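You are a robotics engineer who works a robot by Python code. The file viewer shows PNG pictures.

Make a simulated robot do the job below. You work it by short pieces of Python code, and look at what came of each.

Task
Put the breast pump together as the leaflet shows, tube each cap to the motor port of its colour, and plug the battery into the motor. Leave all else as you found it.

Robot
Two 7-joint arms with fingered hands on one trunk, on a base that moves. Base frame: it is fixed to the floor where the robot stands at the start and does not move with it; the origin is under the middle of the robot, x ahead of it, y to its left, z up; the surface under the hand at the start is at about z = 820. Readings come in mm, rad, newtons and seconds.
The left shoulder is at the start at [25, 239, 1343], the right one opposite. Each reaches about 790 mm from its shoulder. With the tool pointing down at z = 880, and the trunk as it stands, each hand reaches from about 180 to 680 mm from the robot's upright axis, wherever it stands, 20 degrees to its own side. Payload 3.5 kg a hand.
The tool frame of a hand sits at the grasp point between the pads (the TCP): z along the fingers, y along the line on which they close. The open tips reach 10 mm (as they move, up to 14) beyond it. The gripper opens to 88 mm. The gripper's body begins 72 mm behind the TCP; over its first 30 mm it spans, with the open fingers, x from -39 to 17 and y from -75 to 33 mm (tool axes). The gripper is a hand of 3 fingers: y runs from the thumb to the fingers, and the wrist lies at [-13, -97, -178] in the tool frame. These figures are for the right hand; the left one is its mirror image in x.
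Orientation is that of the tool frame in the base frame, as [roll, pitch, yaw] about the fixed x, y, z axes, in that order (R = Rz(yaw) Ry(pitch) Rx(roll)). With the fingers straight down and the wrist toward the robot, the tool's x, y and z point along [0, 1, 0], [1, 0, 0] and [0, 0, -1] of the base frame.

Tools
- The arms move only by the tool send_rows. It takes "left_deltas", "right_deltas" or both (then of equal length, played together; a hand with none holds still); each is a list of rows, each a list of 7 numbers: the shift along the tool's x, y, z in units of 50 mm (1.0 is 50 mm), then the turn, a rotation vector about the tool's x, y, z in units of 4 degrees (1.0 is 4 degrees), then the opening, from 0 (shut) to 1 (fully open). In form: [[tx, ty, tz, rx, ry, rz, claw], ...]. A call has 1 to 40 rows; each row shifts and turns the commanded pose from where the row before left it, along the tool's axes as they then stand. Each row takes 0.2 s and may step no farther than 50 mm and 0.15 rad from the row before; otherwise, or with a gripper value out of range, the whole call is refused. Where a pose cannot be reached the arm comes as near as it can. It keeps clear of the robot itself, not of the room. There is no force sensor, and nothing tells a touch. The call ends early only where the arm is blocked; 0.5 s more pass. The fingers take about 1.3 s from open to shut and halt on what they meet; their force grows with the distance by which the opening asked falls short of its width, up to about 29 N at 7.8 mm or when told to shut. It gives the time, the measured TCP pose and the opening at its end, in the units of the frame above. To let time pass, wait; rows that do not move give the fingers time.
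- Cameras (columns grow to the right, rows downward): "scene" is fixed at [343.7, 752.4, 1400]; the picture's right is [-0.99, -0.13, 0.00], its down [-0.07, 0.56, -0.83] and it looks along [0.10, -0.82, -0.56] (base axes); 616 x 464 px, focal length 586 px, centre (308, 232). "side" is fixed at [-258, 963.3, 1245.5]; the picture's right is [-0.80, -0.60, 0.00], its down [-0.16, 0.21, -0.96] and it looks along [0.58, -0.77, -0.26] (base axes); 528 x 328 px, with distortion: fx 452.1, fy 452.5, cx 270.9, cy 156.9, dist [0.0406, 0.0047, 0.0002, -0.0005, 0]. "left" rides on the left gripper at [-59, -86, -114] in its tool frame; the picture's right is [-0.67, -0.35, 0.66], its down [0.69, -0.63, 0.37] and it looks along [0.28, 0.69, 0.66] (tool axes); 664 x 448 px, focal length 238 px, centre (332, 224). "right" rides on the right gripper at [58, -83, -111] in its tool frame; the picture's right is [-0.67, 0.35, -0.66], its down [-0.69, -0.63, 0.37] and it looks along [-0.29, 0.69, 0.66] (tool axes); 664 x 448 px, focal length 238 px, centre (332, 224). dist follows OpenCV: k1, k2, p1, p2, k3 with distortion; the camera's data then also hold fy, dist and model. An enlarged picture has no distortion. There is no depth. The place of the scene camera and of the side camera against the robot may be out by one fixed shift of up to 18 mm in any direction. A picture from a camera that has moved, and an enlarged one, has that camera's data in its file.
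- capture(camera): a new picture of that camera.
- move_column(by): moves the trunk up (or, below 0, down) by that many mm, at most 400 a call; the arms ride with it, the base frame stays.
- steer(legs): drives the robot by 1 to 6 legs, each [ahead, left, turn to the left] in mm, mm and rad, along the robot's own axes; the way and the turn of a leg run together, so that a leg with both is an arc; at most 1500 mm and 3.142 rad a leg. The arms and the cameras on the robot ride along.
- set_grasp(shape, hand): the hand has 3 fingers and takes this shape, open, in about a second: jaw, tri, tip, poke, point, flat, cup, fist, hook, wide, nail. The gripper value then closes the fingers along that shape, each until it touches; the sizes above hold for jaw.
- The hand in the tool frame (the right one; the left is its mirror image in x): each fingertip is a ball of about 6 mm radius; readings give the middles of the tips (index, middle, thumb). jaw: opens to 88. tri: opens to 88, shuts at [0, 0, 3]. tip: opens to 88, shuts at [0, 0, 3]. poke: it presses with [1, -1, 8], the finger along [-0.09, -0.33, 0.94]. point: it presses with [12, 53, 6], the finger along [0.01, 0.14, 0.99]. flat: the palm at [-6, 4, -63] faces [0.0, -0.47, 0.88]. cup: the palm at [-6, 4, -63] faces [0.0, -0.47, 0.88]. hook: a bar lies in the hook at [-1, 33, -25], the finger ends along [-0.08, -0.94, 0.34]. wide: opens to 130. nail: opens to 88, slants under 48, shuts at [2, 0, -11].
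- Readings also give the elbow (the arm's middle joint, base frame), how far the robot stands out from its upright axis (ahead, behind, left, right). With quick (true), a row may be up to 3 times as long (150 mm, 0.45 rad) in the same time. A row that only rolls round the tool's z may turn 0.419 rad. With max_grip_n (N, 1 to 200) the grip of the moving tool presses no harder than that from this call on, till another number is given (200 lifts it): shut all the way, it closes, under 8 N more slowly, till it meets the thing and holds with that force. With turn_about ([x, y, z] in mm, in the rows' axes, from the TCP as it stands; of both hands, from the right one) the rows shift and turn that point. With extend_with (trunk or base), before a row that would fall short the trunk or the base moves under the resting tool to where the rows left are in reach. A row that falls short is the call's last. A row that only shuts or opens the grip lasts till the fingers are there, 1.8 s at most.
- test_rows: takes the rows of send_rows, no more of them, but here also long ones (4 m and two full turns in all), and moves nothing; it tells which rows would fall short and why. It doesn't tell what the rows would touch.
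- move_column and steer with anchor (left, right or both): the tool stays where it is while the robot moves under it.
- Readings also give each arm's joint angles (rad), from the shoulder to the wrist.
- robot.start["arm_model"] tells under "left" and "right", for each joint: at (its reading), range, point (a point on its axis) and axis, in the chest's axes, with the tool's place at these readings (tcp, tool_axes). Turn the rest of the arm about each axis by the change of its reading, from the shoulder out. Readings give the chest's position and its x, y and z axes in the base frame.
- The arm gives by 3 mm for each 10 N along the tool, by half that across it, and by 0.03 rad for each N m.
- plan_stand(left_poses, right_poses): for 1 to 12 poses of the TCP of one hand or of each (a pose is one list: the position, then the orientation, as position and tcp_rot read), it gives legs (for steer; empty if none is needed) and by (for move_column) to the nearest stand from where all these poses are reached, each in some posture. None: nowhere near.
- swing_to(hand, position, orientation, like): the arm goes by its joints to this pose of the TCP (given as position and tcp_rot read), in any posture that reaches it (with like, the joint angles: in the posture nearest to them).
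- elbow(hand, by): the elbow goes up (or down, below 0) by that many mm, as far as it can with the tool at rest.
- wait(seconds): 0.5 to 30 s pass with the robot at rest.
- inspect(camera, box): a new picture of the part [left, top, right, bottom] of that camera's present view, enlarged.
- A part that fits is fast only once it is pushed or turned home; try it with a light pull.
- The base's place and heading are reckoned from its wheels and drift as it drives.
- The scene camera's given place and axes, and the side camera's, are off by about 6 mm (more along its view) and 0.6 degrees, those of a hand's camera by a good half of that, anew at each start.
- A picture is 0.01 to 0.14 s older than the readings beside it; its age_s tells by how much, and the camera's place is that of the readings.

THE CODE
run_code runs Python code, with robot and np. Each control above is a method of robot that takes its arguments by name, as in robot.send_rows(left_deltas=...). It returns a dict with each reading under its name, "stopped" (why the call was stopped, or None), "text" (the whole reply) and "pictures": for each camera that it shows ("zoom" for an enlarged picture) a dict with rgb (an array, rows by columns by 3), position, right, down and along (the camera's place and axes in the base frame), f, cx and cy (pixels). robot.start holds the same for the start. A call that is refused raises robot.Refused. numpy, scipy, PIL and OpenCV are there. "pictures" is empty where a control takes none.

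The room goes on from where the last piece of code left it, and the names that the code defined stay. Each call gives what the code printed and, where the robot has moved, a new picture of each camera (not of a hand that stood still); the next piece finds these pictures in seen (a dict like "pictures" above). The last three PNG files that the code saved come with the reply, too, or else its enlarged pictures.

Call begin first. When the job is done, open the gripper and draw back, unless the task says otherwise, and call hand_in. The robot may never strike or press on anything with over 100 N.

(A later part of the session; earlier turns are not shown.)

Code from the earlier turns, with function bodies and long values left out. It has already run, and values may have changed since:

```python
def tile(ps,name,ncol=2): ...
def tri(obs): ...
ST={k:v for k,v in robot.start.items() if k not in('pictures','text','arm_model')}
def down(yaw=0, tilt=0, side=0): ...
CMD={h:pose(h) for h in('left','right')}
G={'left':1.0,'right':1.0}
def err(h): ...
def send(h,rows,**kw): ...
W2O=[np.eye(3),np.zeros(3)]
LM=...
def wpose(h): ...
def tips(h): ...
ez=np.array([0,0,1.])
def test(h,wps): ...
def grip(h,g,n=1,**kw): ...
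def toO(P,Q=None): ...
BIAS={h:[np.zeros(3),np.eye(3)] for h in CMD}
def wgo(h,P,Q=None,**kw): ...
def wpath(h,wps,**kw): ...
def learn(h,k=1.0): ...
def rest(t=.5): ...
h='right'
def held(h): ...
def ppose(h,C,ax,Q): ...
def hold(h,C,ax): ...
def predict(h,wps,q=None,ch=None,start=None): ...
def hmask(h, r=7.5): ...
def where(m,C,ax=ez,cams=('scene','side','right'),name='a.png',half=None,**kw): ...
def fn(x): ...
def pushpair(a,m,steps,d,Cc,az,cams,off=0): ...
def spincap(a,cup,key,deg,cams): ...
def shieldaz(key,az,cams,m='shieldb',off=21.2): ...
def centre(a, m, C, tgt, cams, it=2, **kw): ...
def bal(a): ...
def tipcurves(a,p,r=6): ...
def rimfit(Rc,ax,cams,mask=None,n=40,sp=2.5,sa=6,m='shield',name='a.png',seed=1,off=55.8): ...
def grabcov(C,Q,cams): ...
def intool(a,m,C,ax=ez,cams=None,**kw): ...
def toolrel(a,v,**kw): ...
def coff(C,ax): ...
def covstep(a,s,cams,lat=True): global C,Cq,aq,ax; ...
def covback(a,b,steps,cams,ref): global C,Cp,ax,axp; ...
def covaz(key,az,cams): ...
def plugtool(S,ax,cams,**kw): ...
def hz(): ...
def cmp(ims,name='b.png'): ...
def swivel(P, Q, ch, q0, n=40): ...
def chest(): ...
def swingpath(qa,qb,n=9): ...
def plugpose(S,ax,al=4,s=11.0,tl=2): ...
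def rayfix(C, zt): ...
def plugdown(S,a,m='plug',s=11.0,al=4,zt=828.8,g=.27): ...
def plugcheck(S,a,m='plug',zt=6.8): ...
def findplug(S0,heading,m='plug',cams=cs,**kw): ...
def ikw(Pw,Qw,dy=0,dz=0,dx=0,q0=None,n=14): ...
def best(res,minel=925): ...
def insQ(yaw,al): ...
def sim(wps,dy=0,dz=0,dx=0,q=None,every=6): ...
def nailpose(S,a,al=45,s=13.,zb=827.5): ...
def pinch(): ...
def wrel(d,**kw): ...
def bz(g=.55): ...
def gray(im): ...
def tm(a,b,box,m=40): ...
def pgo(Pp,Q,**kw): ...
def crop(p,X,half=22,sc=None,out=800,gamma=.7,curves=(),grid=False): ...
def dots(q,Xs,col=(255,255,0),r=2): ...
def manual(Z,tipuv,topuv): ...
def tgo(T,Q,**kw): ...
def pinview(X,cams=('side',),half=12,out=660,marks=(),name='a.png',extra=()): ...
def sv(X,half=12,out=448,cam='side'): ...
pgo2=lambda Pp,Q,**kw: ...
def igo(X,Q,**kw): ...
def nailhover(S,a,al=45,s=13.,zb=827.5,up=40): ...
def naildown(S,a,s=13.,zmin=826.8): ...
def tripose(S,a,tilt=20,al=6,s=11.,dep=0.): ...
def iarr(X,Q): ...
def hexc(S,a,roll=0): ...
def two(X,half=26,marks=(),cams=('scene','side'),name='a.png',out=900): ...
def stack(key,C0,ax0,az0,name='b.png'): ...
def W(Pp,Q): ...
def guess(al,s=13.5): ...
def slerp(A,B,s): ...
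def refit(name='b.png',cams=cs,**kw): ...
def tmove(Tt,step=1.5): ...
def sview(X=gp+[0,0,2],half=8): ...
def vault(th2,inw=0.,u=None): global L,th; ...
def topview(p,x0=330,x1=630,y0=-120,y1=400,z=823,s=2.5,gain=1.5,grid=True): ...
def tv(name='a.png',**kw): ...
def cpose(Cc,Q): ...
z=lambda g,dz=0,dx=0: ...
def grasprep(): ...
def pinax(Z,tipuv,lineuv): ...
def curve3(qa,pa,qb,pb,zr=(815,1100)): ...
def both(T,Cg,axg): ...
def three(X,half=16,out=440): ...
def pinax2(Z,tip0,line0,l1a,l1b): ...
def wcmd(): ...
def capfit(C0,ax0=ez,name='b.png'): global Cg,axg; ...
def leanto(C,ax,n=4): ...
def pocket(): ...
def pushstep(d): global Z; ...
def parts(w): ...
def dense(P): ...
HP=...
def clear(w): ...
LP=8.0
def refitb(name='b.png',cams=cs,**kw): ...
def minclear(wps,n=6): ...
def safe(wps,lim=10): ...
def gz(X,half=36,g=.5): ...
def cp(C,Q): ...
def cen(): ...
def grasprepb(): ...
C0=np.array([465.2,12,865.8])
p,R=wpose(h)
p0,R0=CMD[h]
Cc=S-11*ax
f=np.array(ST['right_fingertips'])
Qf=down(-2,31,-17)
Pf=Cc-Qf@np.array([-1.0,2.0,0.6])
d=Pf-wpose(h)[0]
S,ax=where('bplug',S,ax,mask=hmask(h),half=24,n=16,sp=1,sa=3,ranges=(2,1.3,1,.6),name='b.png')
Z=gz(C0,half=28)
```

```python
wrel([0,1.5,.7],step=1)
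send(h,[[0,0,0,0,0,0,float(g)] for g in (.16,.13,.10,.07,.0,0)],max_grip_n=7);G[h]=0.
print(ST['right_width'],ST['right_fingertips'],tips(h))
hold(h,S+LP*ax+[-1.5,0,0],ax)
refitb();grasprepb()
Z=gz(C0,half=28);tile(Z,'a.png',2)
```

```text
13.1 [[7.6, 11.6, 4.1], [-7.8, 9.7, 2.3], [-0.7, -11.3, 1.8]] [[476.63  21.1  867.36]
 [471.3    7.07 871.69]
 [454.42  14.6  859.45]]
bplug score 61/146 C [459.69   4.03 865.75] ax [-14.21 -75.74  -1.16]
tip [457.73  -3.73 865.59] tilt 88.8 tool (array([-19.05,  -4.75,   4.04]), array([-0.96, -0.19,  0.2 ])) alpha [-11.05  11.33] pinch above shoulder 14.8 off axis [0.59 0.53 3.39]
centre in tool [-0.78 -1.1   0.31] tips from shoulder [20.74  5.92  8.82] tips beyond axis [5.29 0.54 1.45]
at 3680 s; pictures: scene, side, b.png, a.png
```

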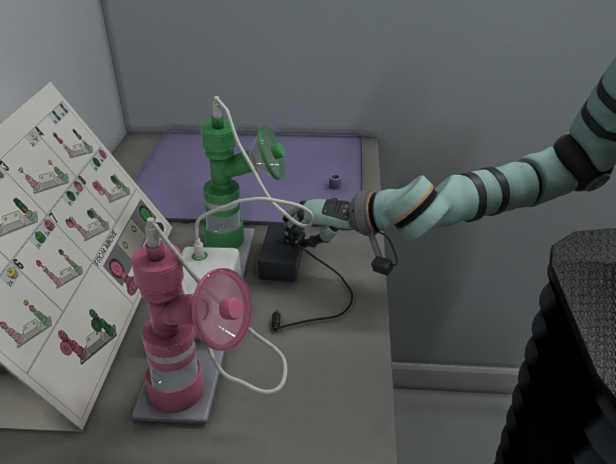

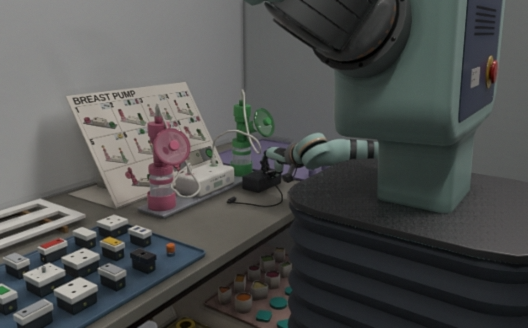

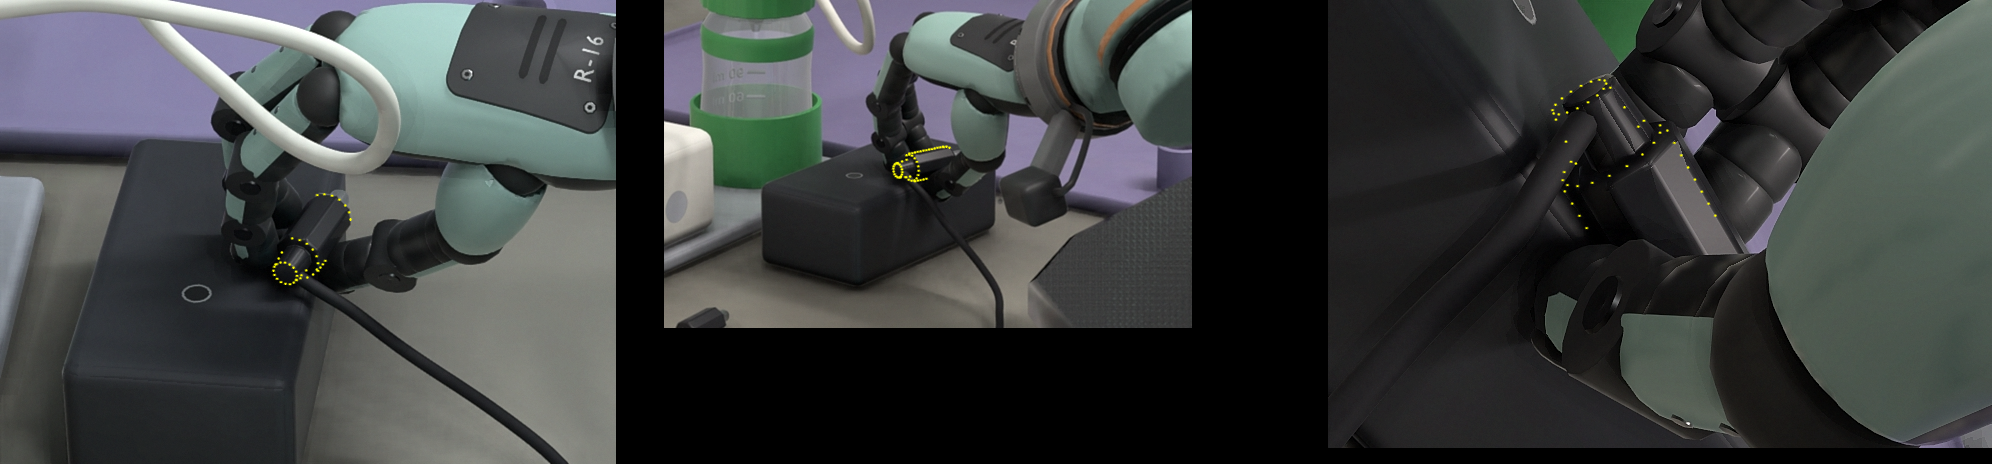

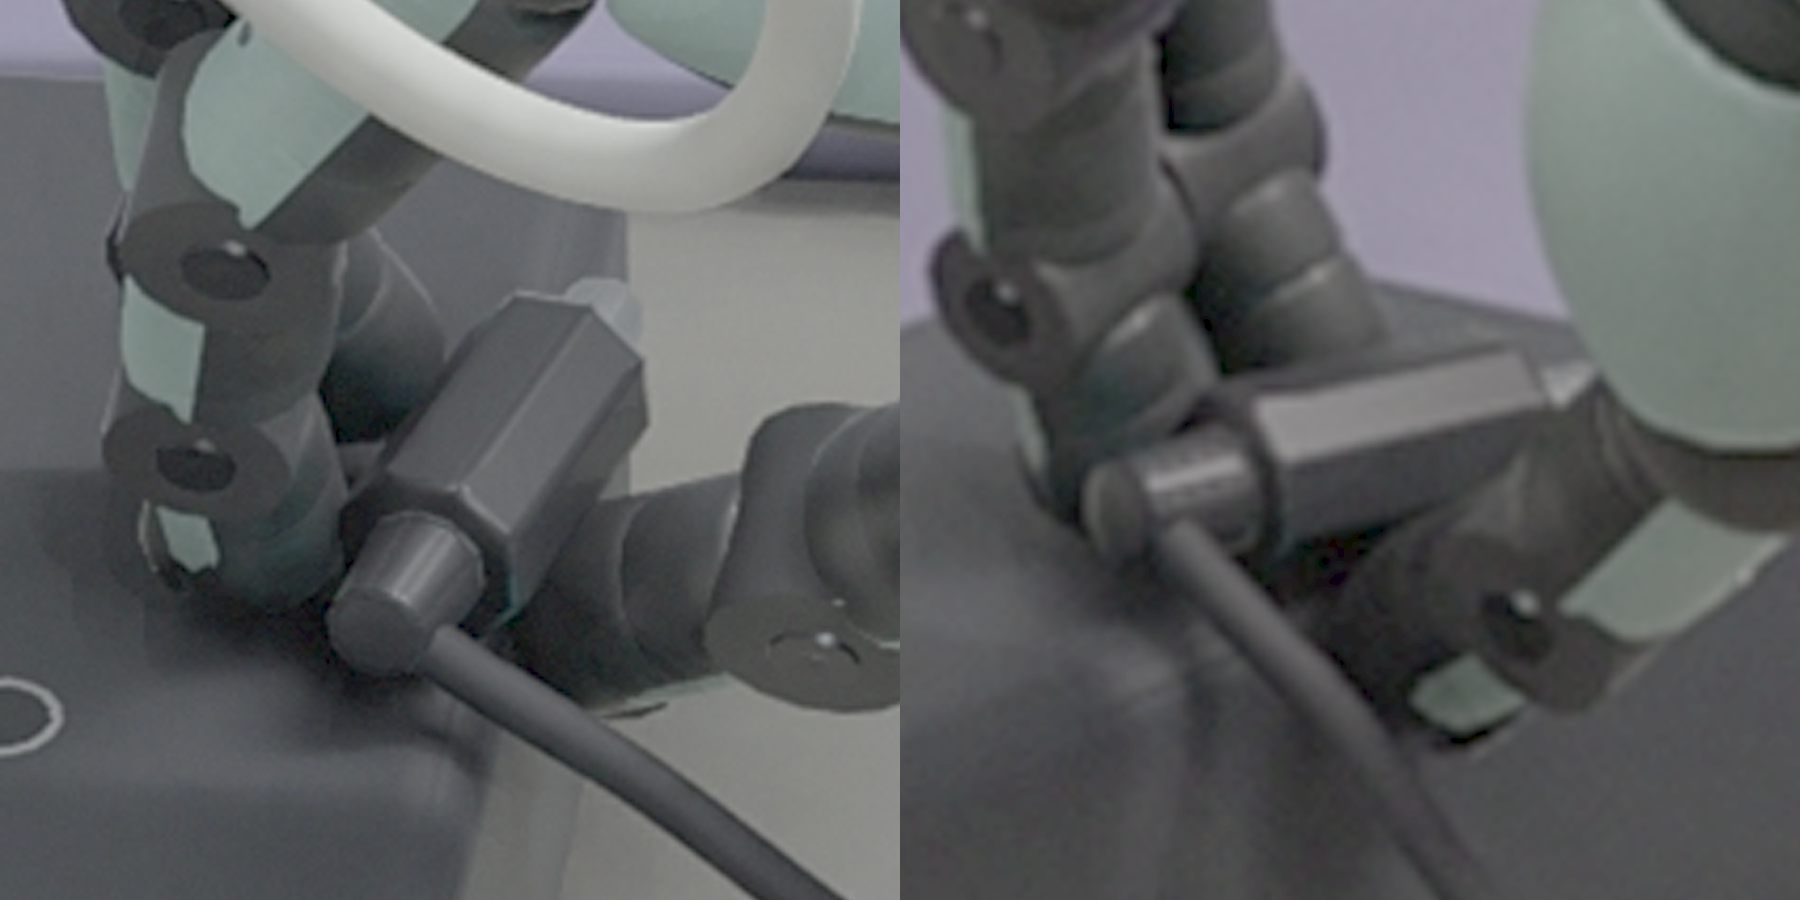

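```python
wrel([-1,0,6],step=1.5)
print(ST['right_width'],ST['right_fingertips'],tips(h))
refitb();grasprepb()
Z=gz(cen(),half=28);tile(Z,'a.png',2)
```

```text
11.1 [[6.7, 9.7, 3.2], [-7.8, 8.7, 2.5], [0.0, -9.9, 2.1]] [[475.61  21.09 872.82]
 [471.76   7.54 876.49]
 [457.07  15.63 865.27]]
bplug score 63/138 C [459.82   5.01 872.96] ax [-12.73 -77.25  -0.74]
tip [458.05  -2.8  872.86] tilt 89.3 tool (array([-19.23,  -4.6 ,   2.03]), array([-0.96, -0.17,  0.2 ])) alpha [-9.59 11.79] pinch above shoulder 14.4 off axis [0.97 0.77 5.2 ]
centre in tool [-0.91 -1.43 -1.85] tips from shoulder [19.16  5.15  9.66] tips beyond axis [6.43 2.79 4.  ]
at 3682 s; pictures: scene, right, side, b.png, a.png
```

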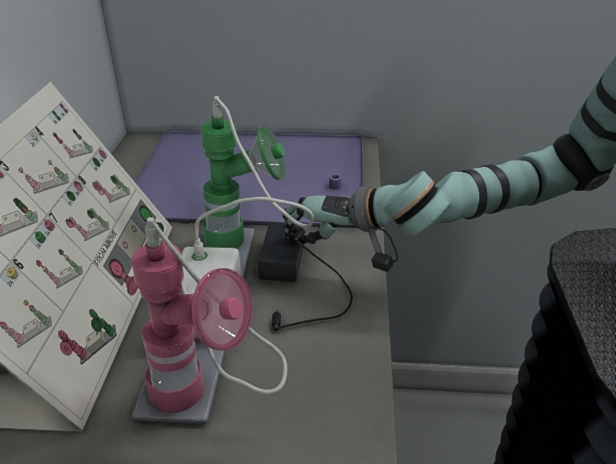

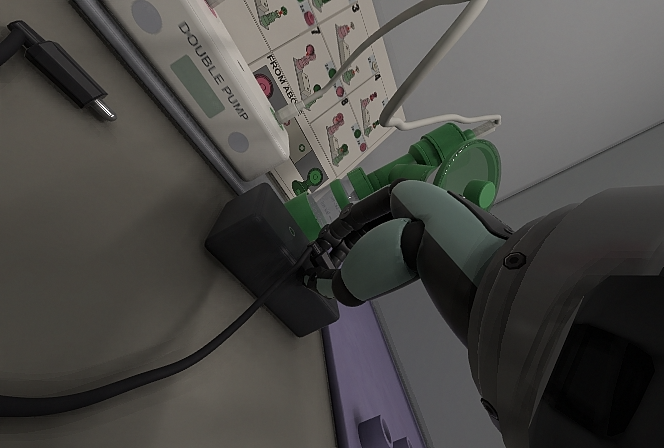

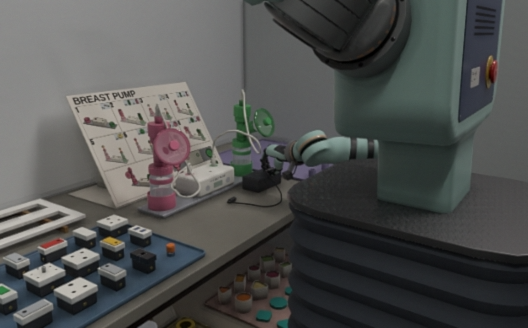

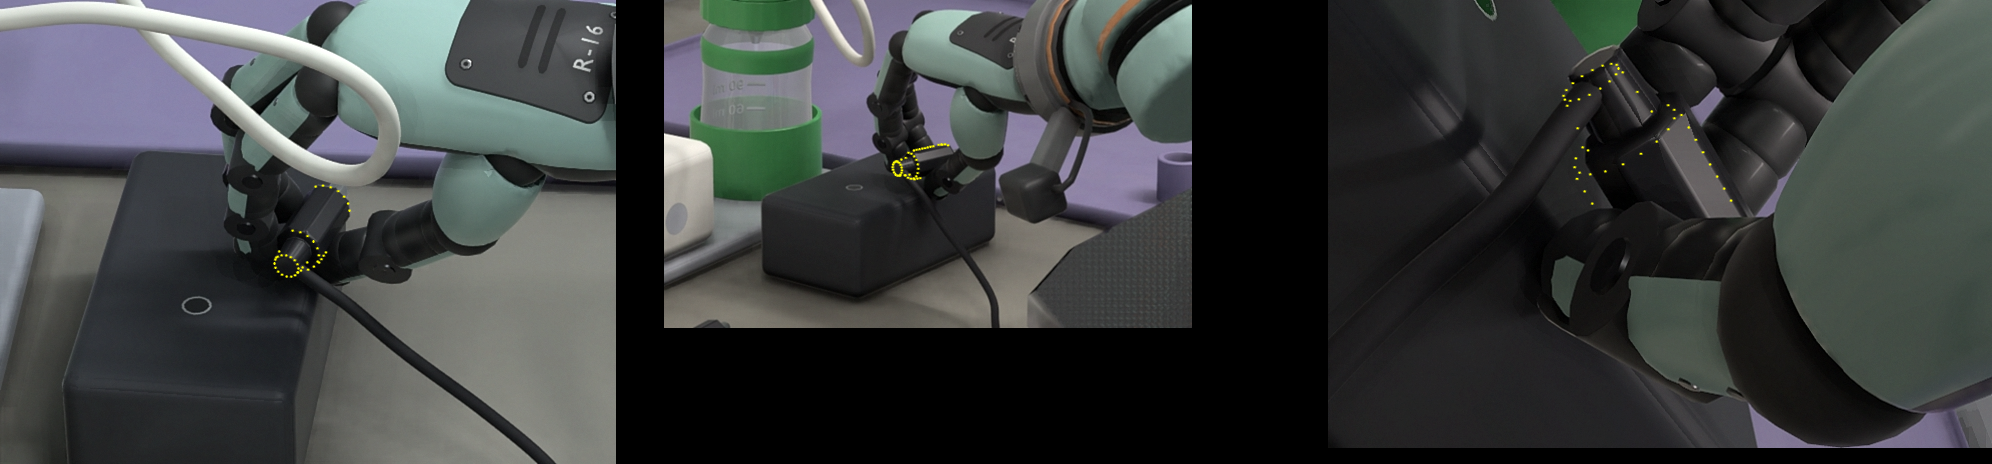

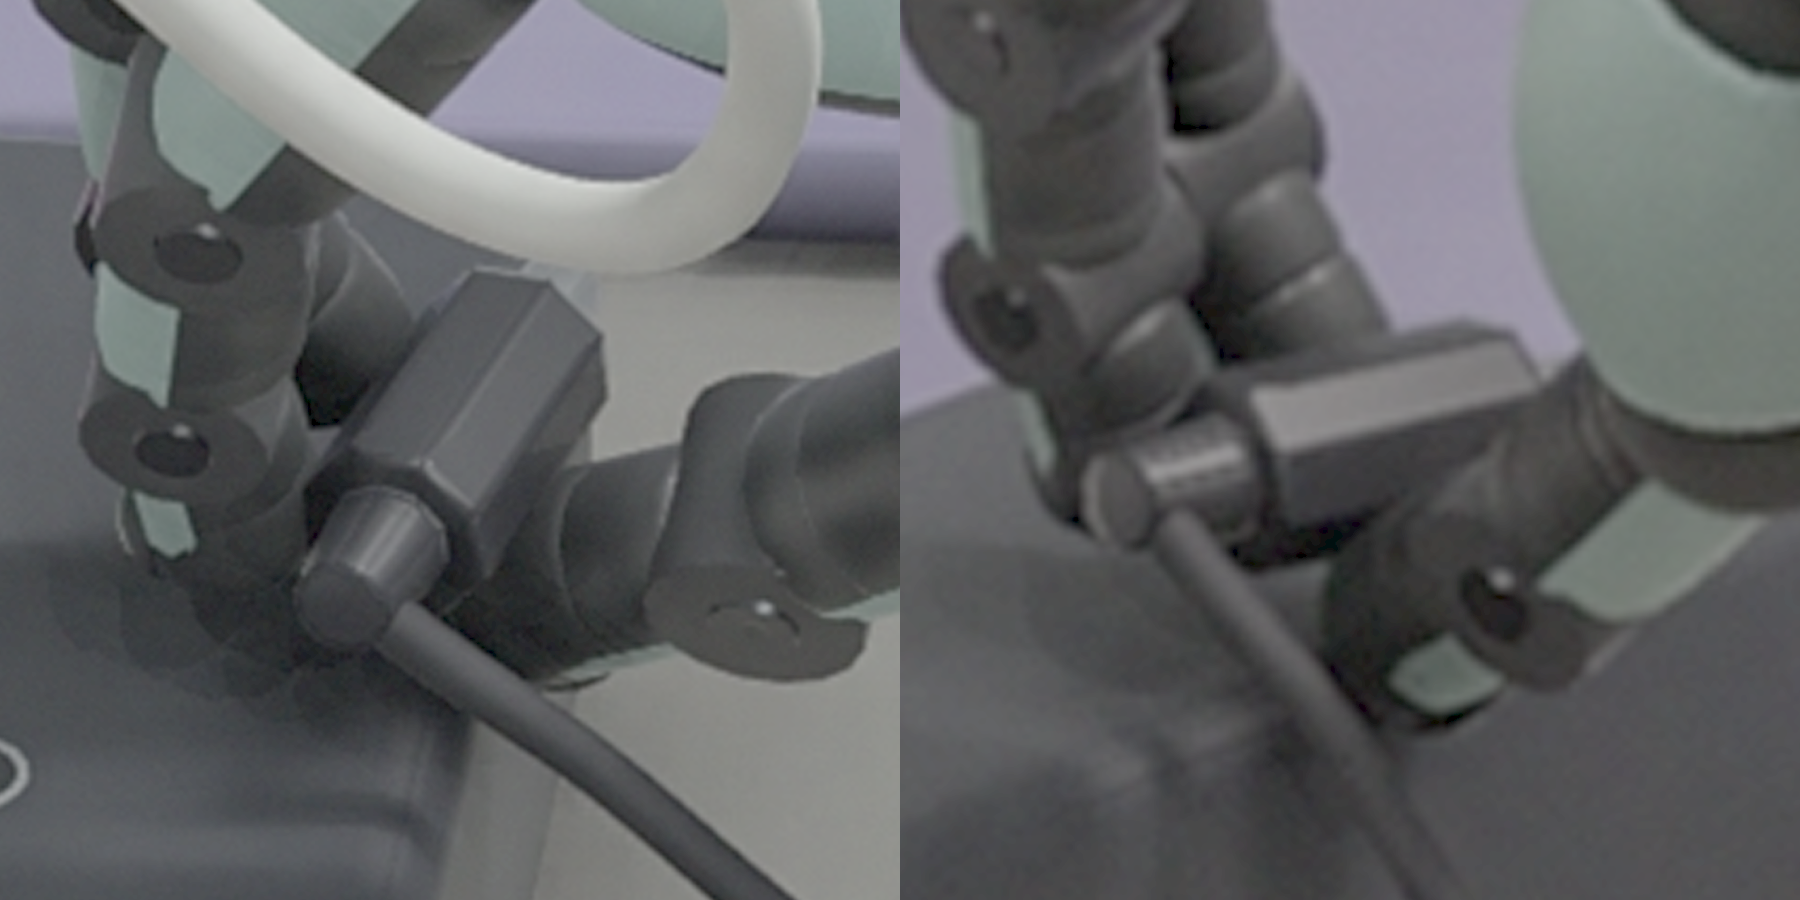

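```python
send(h,[[0,0,0,0,0,0,0.]],max_grip_n=4);print(ST['right_width'],ST['right_fingertips'])
print(HP)
for yaw in (20,30,45,60,75):
    P,Qi=ppose(h,LM['bat']+[0,0,6],-ez,insQ(yaw,15));P2=P-[0,0,14]
    o=predict(h,[toO(P+[0,0,15],Qi),toO(P2,Qi)]);E=np.array(o[-1][1])@W2O[0].T+W2O[1]
    print(yaw,'wrist',P2+Qi@[-13,-97,-178],'cam',P2+Qi@[58,-83,-111],'body',(P2+Qi@[-39,-75,-90])[2],(P2+Qi@[-39,33,-90])[2],'elb',E,clear((P+[0,0,15],Qi)),test(h,[toO(P+[0,0,15],Qi),toO(P2,Qi)])[:60])
```

```text
10.5 [[6.7, 9.7, 3.2], [-7.8, 8.7, 2.5], [0.4, -11.0, 1.7]]
[('kn', [5, 25, -58], 14), ('kn2', [-12, 25, -58], 14), ('idx', [5, 30, -28], 9), ('back', [-5, -5, -85], 24), ('back2', [-8, -35, -110], 33), ('flange', [-10, -65, -140], 42), ('wrist', [-13, -97, -178], 45), ('cam', [58, -83, -111], 24), ('thumb', [3, -35, -45], 16)]
20 wrist [291.93  69.49 879.79] cam [369.    92.33 936.93] body 840.4033114702047 858.3954431670376 elb [ 14.51  54.18 952.72] green 31 thumb | pink 192 thumb | cover 40 idx right hand would fall short: row 13 (row 13: joint 7 at its 
30 wrist [289.11  34.64 879.79] cam [361.05  70.51 936.93] body 840.4033114702048 858.3954431670377 elb [ 19.16  95.79 956.74] green 38 thumb | pink 200 thumb | cover 37 idx every row is in reach
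45 wrist [296.3  -17.23 879.79] cam [356.5   36.04 936.93] body 840.4033114702047 858.3954431670376 elb [ 20.74 -23.49 960.81] green 48 thumb | pink 211 thumb | cover 32 kn every row is in reach
60 wrist [316.67 -65.47 879.79] cam [361.03   1.56 936.93] body 840.4033114702047 858.3954431670376 elb [  60.85 -112.91 1001.82] green 59 thumb | pink 212 idx | cover 25 kn every row is in reach
75 wrist [ 348.82 -106.8   879.79] cam [374.33 -30.56 936.93] body 840.4033114702047 858.3954431670376 elb [ 128.21 -154.9  1057.74] green 66 idx | pink 204 idx | cover 23 kn every row is in reach
at 3683 s; pictures: scene, side
```

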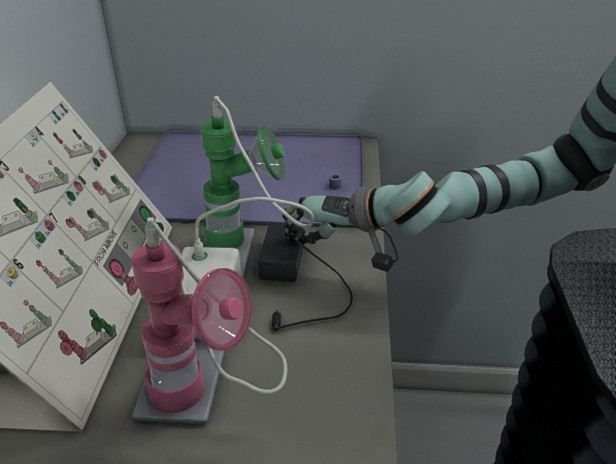

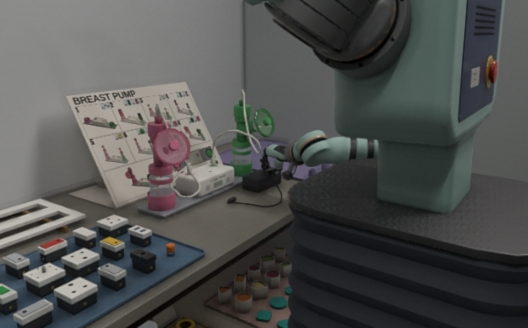

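```python
P,Qi=ppose(h,LM['bat']+[-3,0,12],-ez,insQ(52,15));p,R=wpose(h);c0=cen();c1=LM['bat']+[-3,0,12+19]
wps=[cp(c0+[0,3,12],R)]+[cp(c0+[0,3,12]+(c1-c0-[0,3,12])*s,slerp(R,Qi,s)) for s in (.25,.5,.75,1)]
for w in wps: print(w[0],w[0]+w[1]@[-13,-97,-178],clear(w))
if safe(wps):
    wpath(h,wps,step=8,astep=4,quiet=True);rest();learn(h);print(ST['right_width'],ST['right_fingertips'],ST['right_elbow'],ST['right_joint angles'])
    refitb();grasprepb()
    Z=gz(held(h)[0]+[0,0,5],half=28);tile(Z,'a.png',2)
```

```text
[464.63  19.09 884.2 ] [293.11  64.38 983.15] green 24 kn | pink 195 idx | cover 35 kn2
[470.77  23.75 886.07] [292.19  27.38 982.81] green 41 kn | pink 202 idx | cover 28 kn2
[476.87  28.27 888.07] [292.74  -5.95 966.71] green 56 thumb | pink 209 idx | cover 23 kn
[482.94  32.6  890.11] [295.59 -29.97 937.5 ] green 57 thumb | pink 214 idx | cover 25 kn
[488.98  36.75 892.13] [301.23 -40.4  899.79] green 59 thumb | pink 216 idx | cover 38 kn
(23, 'cover', 'kn', array([479.,  30., 889.])) every row is in reach
9.0 [[8.5, 10.0, 3.5], [-7.8, 8.7, 2.5], [-0.3, -9.7, 2.6]] [27.5, -76.8, 978.0] [-0.038, 0.44, -0.175, 1.543, 0.012, 0.145, 1.649]
bplug score 69/151 C [486.18  33.87 878.66] ax [ -0.92  -2.18 -87.64]
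tip [486.05  33.56 870.67] tilt 2.4 tool (array([-19.9 ,  -4.44,   0.47]), array([-0.97, -0.15,  0.16])) alpha [-8.77  9.47] pinch above shoulder 15.7 off axis [0.94 0.98 6.47]
centre in tool [-1.38 -1.54 -2.65] tips from shoulder [21.38  5.46  9.94] tips beyond axis [7.62 3.97 5.3 ]
at 3694 s; pictures: scene, right, side, b.png, a.png
```

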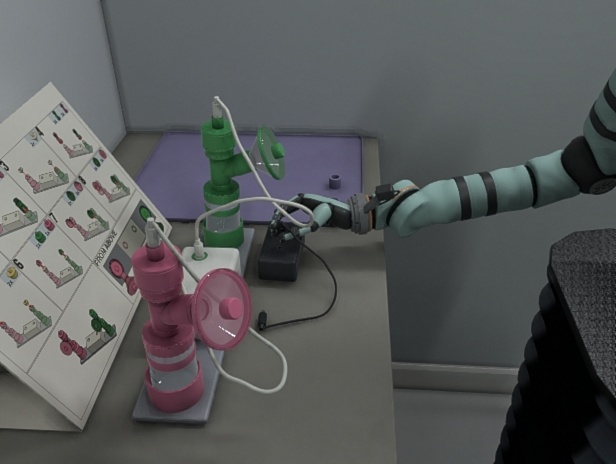

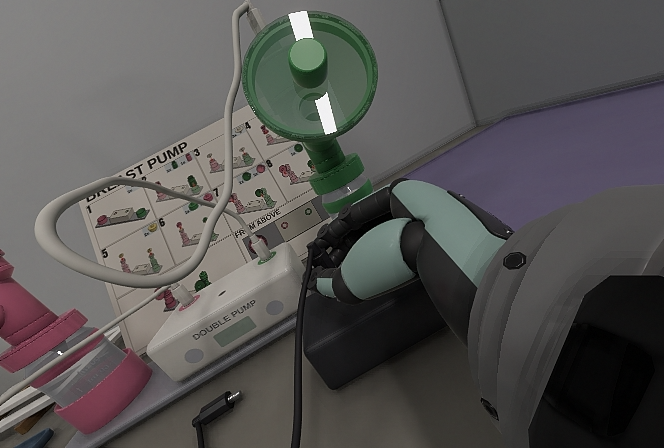

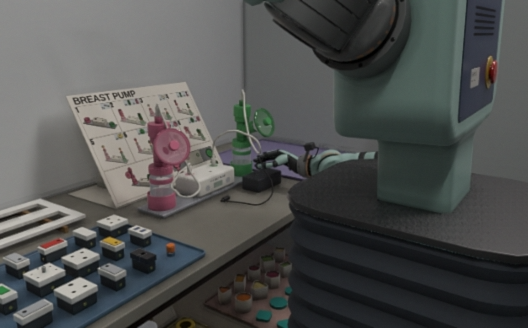

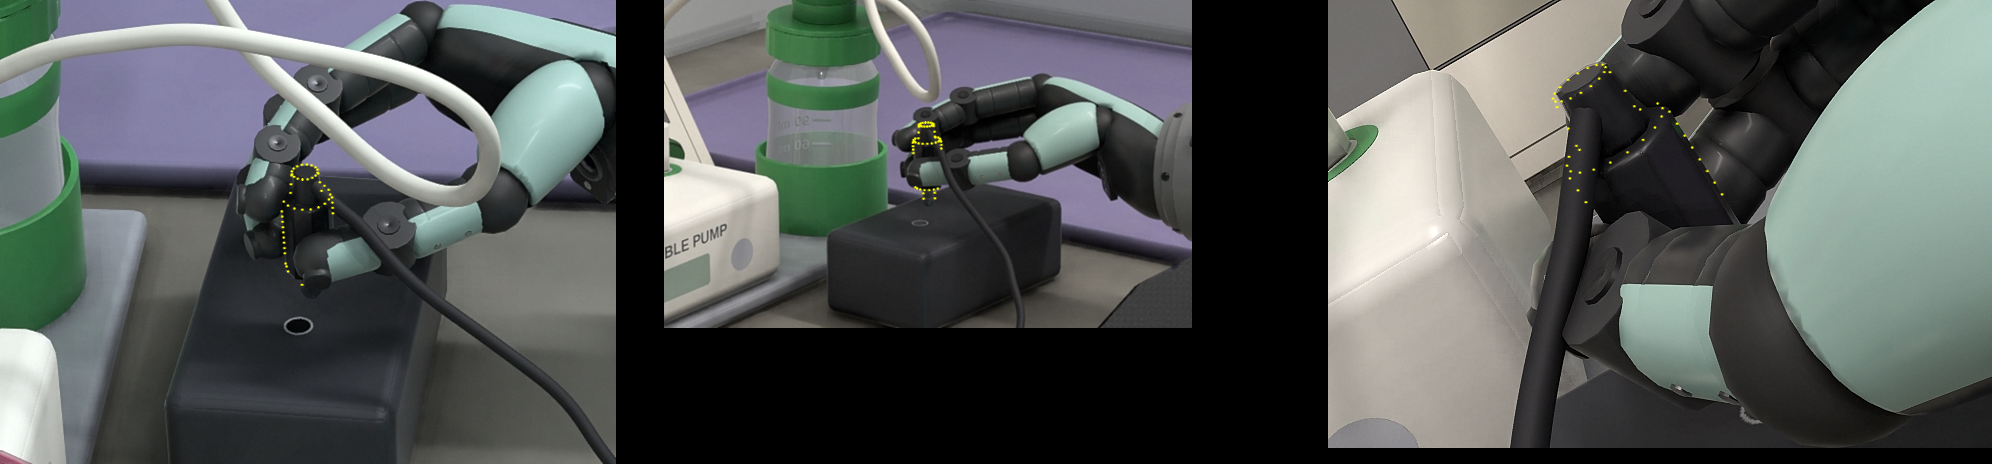

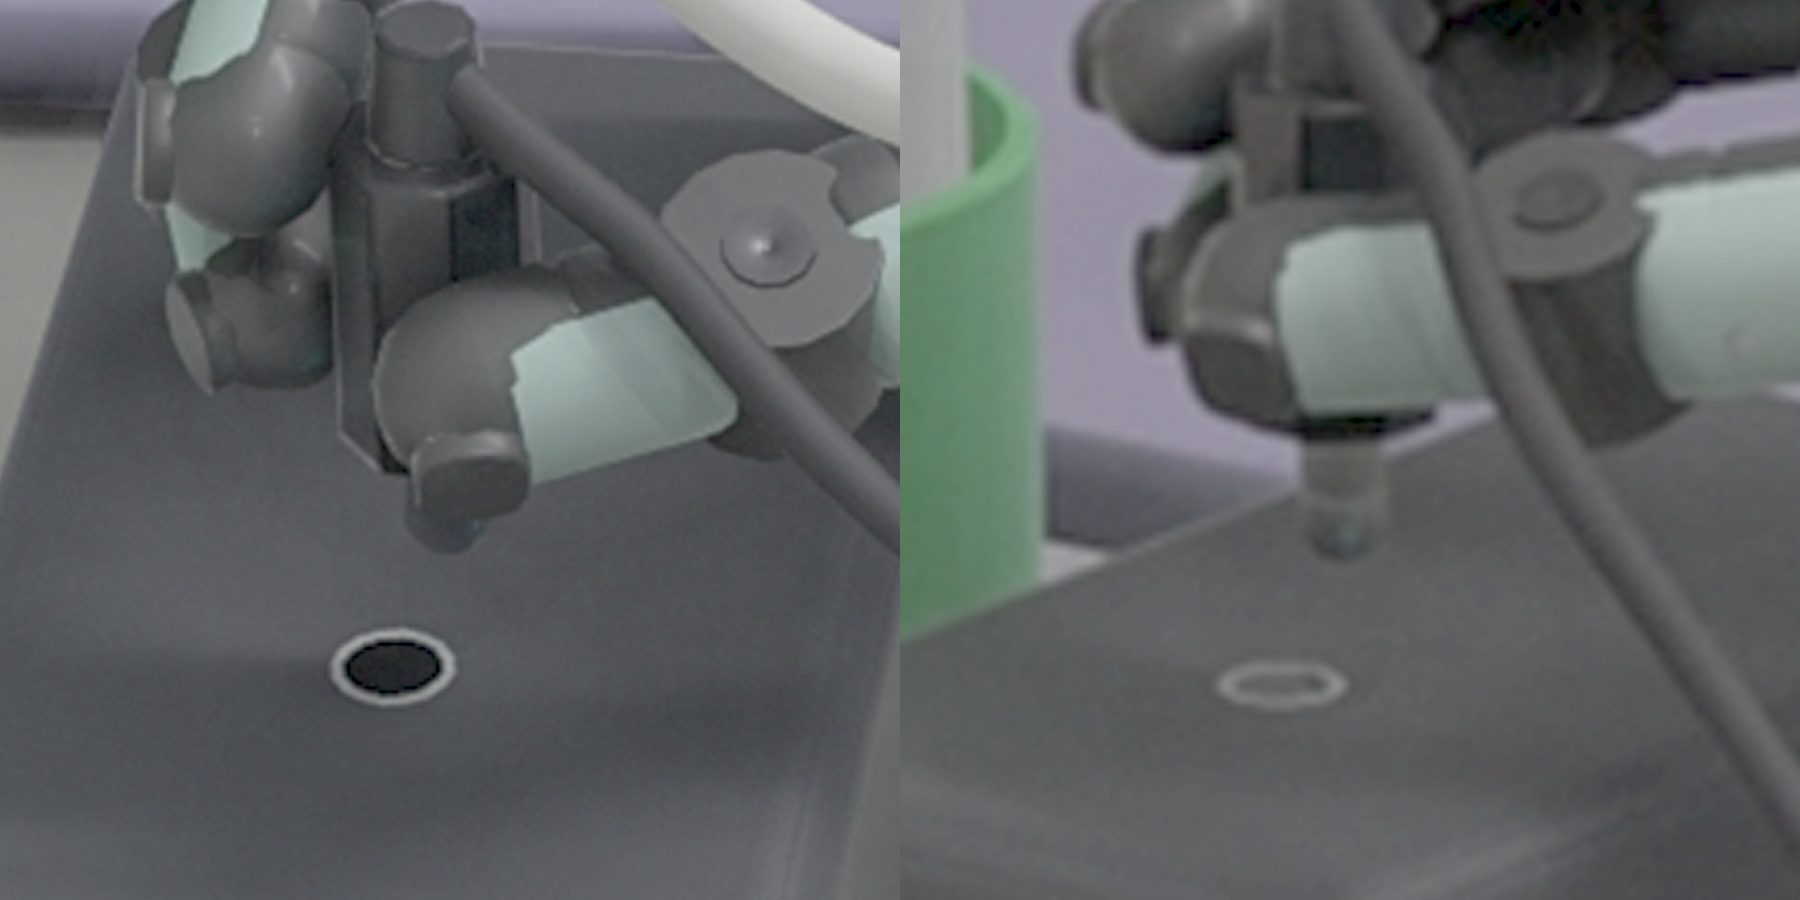

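```python
H,e=tri([(Z[0],393.5,667),(Z[1],382,684)]);print('hole',H,e)
B,e=tri([(Z[0],443,514),(Z[1],442,519)]);print('ball',B,e,'fit',held(h)[0]+[0,0,2.6])
T,a_=held(h);hold(h,B+2.6*a_,a_)
P,Q2=ppose(h,H+[0,0,2.5],-ez,wpose(h)[1])
wgo(h,P+[0,0,2],Q2,step=3,astep=1.5,quiet=True);rest();learn(h);d=P-wpose(h)[0];wrel(d,step=2);print(held(h),ST['right_width'])
Z=gz(H+[0,0,10],half=24);tile([dots(q,[H,held(h)[0]+[0,0,2.6]]) for q in Z],'a.png',2)
```

```text
hole [489.78  35.74 860.24] [0. 0.]
ball [486.54  33.88 871.08] [0.11 0.11] fit [486.05  33.56 873.27]
(array([489.46,  34.8 , 862.69]), array([ 0., -0., -1.])) 9.0
at 3700 s; pictures: scene, right, side, a.png
```

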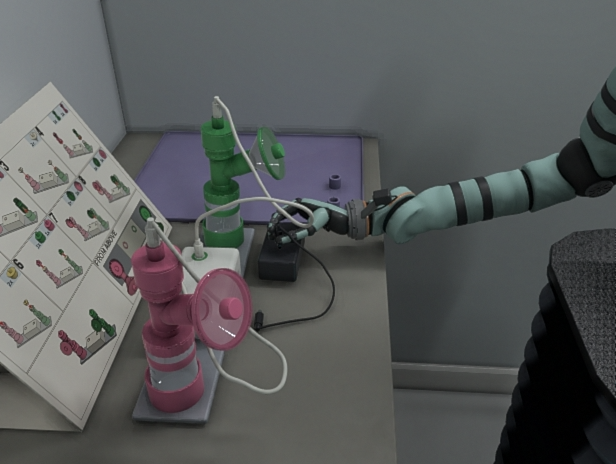

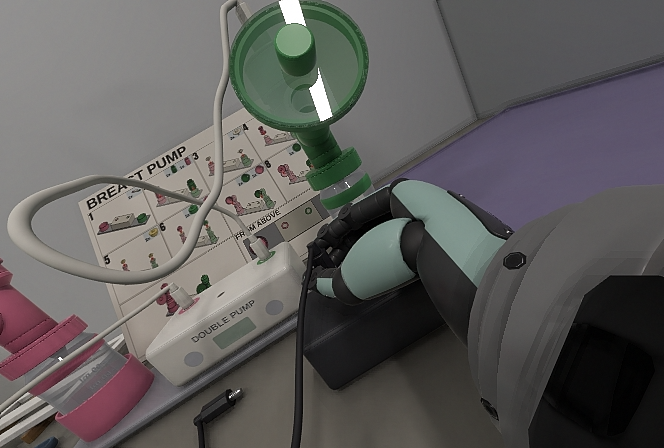

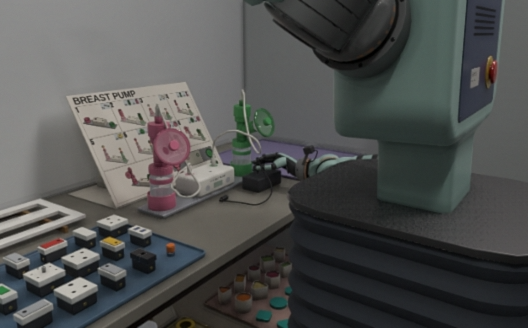

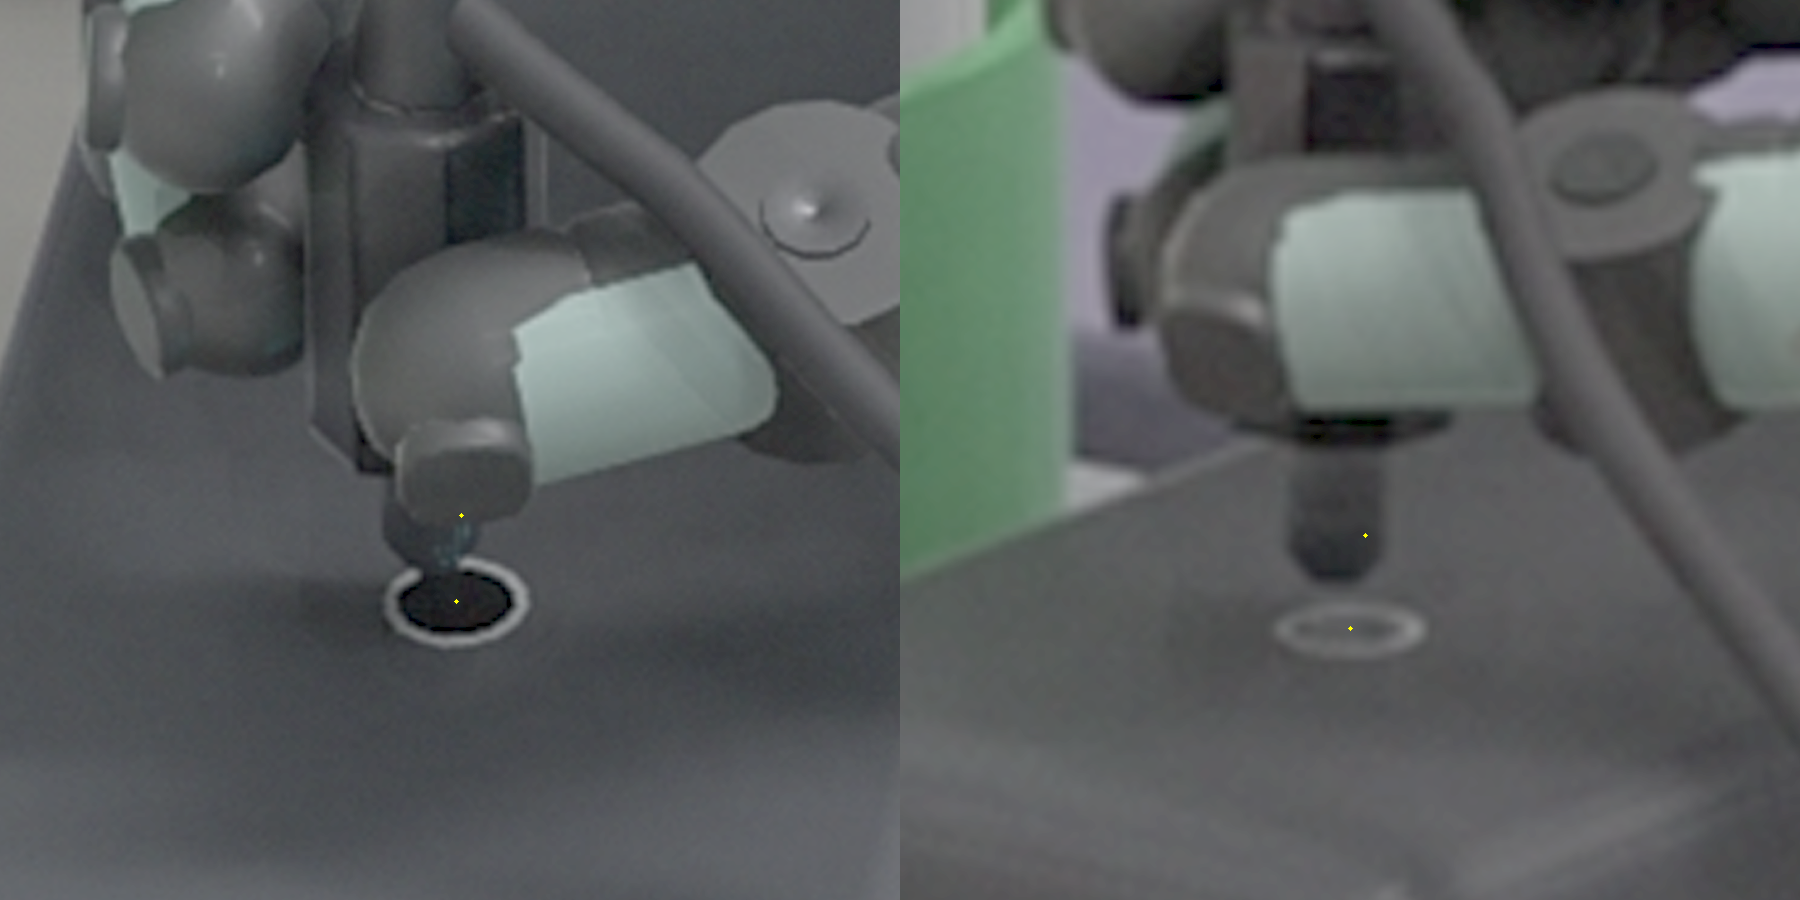

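```python
B,e=tri([(Z[0],432,524),(Z[1],436,537)]);print('ball',B,e)
T,a_=held(h);hold(h,B+2.6*a_,a_)
d=H-B;d[2]=-1.0;wrel(d,step=1);e0=err(h)[0];print(held(h),ST['right_width'])
Z=gz(H+[0,0,10],half=24);tile([dots(q,[H,held(h)[0]+[0,0,2.6]]) for q in Z],'a.png',2)
```

```text
ball [490.98  35.46 865.08] [0. 0.]
(array([491.28,  36.46, 862.18]), array([ 0., -0., -1.])) 9.0
at 3702 s; pictures: scene, side, a.png
```

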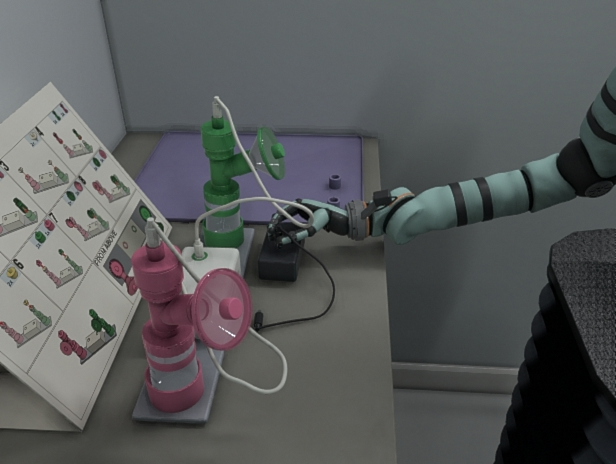

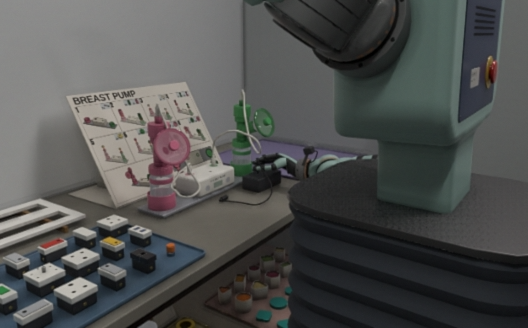

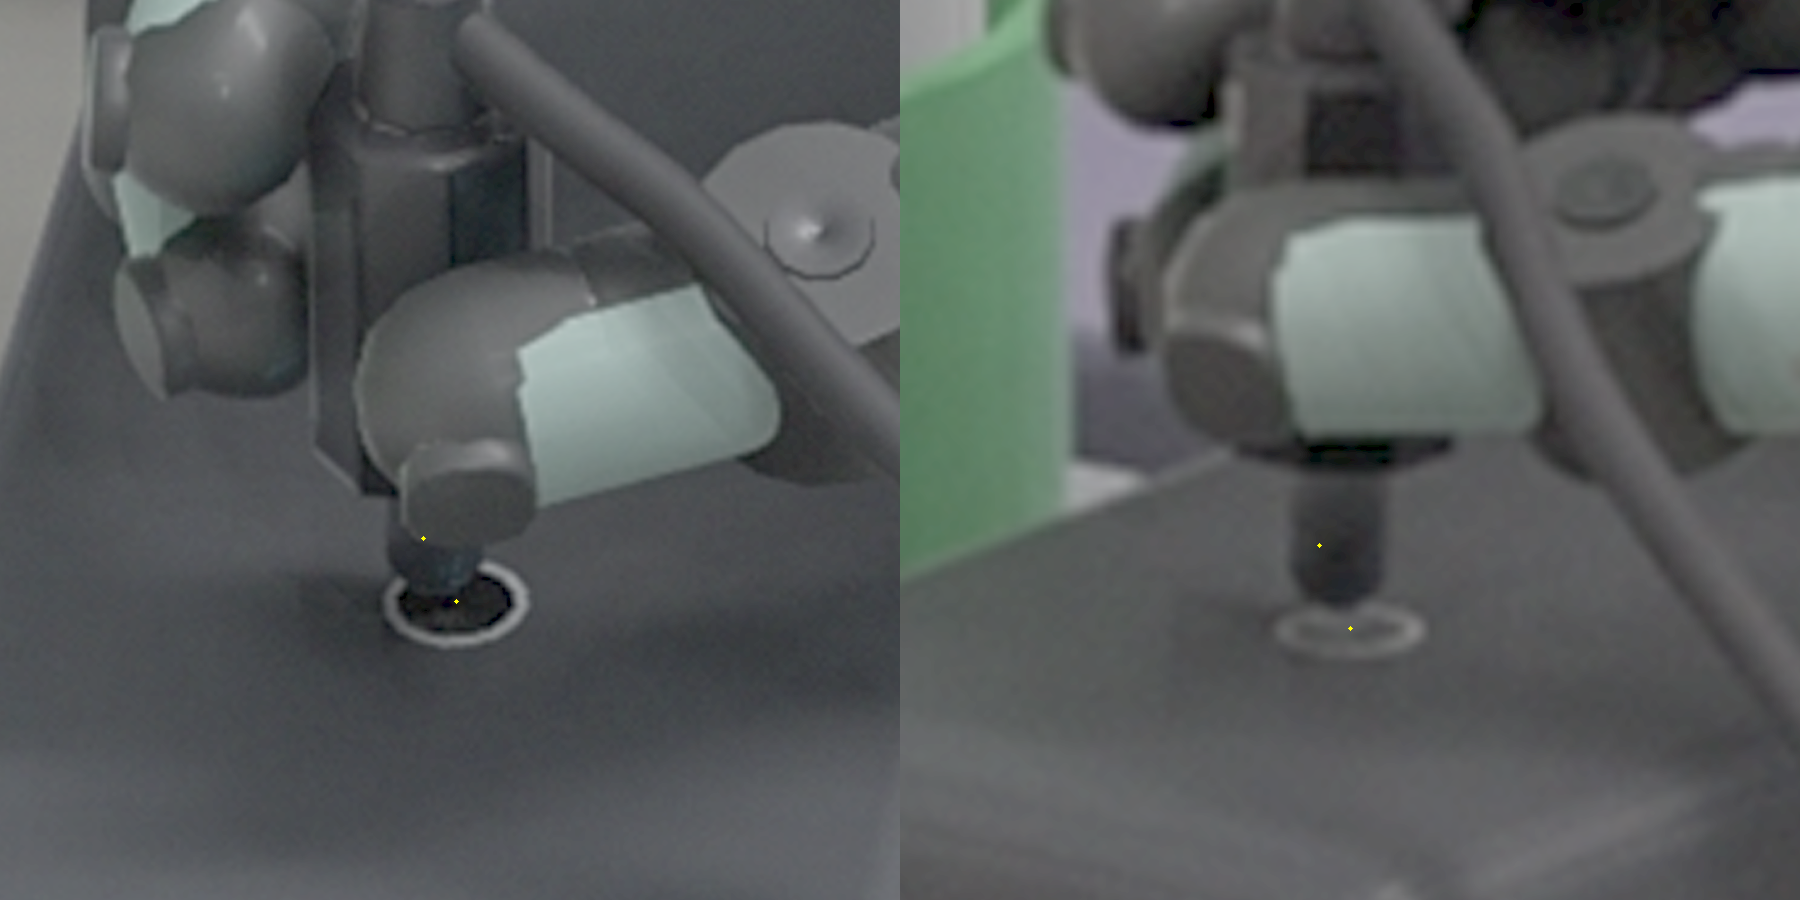

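```python
B,e=tri([(Z[0],437,547),(Z[1],439,563)]);print('ball',B,e)
d=H-B;d[2]=-.5;wrel(d,step=1)
Z=gz(H+[0,0,10],half=24);Z0=Z
wrel([0,0,-3.5],step=1);print(err(h)[0]-e0,ST['right_width'])
Z=gz(H+[0,0,10],half=24);tile([dots(q,[H]) for q in Z0+Z],'a.png',2)
```

```text
ball [490.73  35.55 863.68] [0.03 0.03]
[-0.25 -0.29  0.9 ] 9.1
at 3704 s; pictures: scene, right, side, a.png
```

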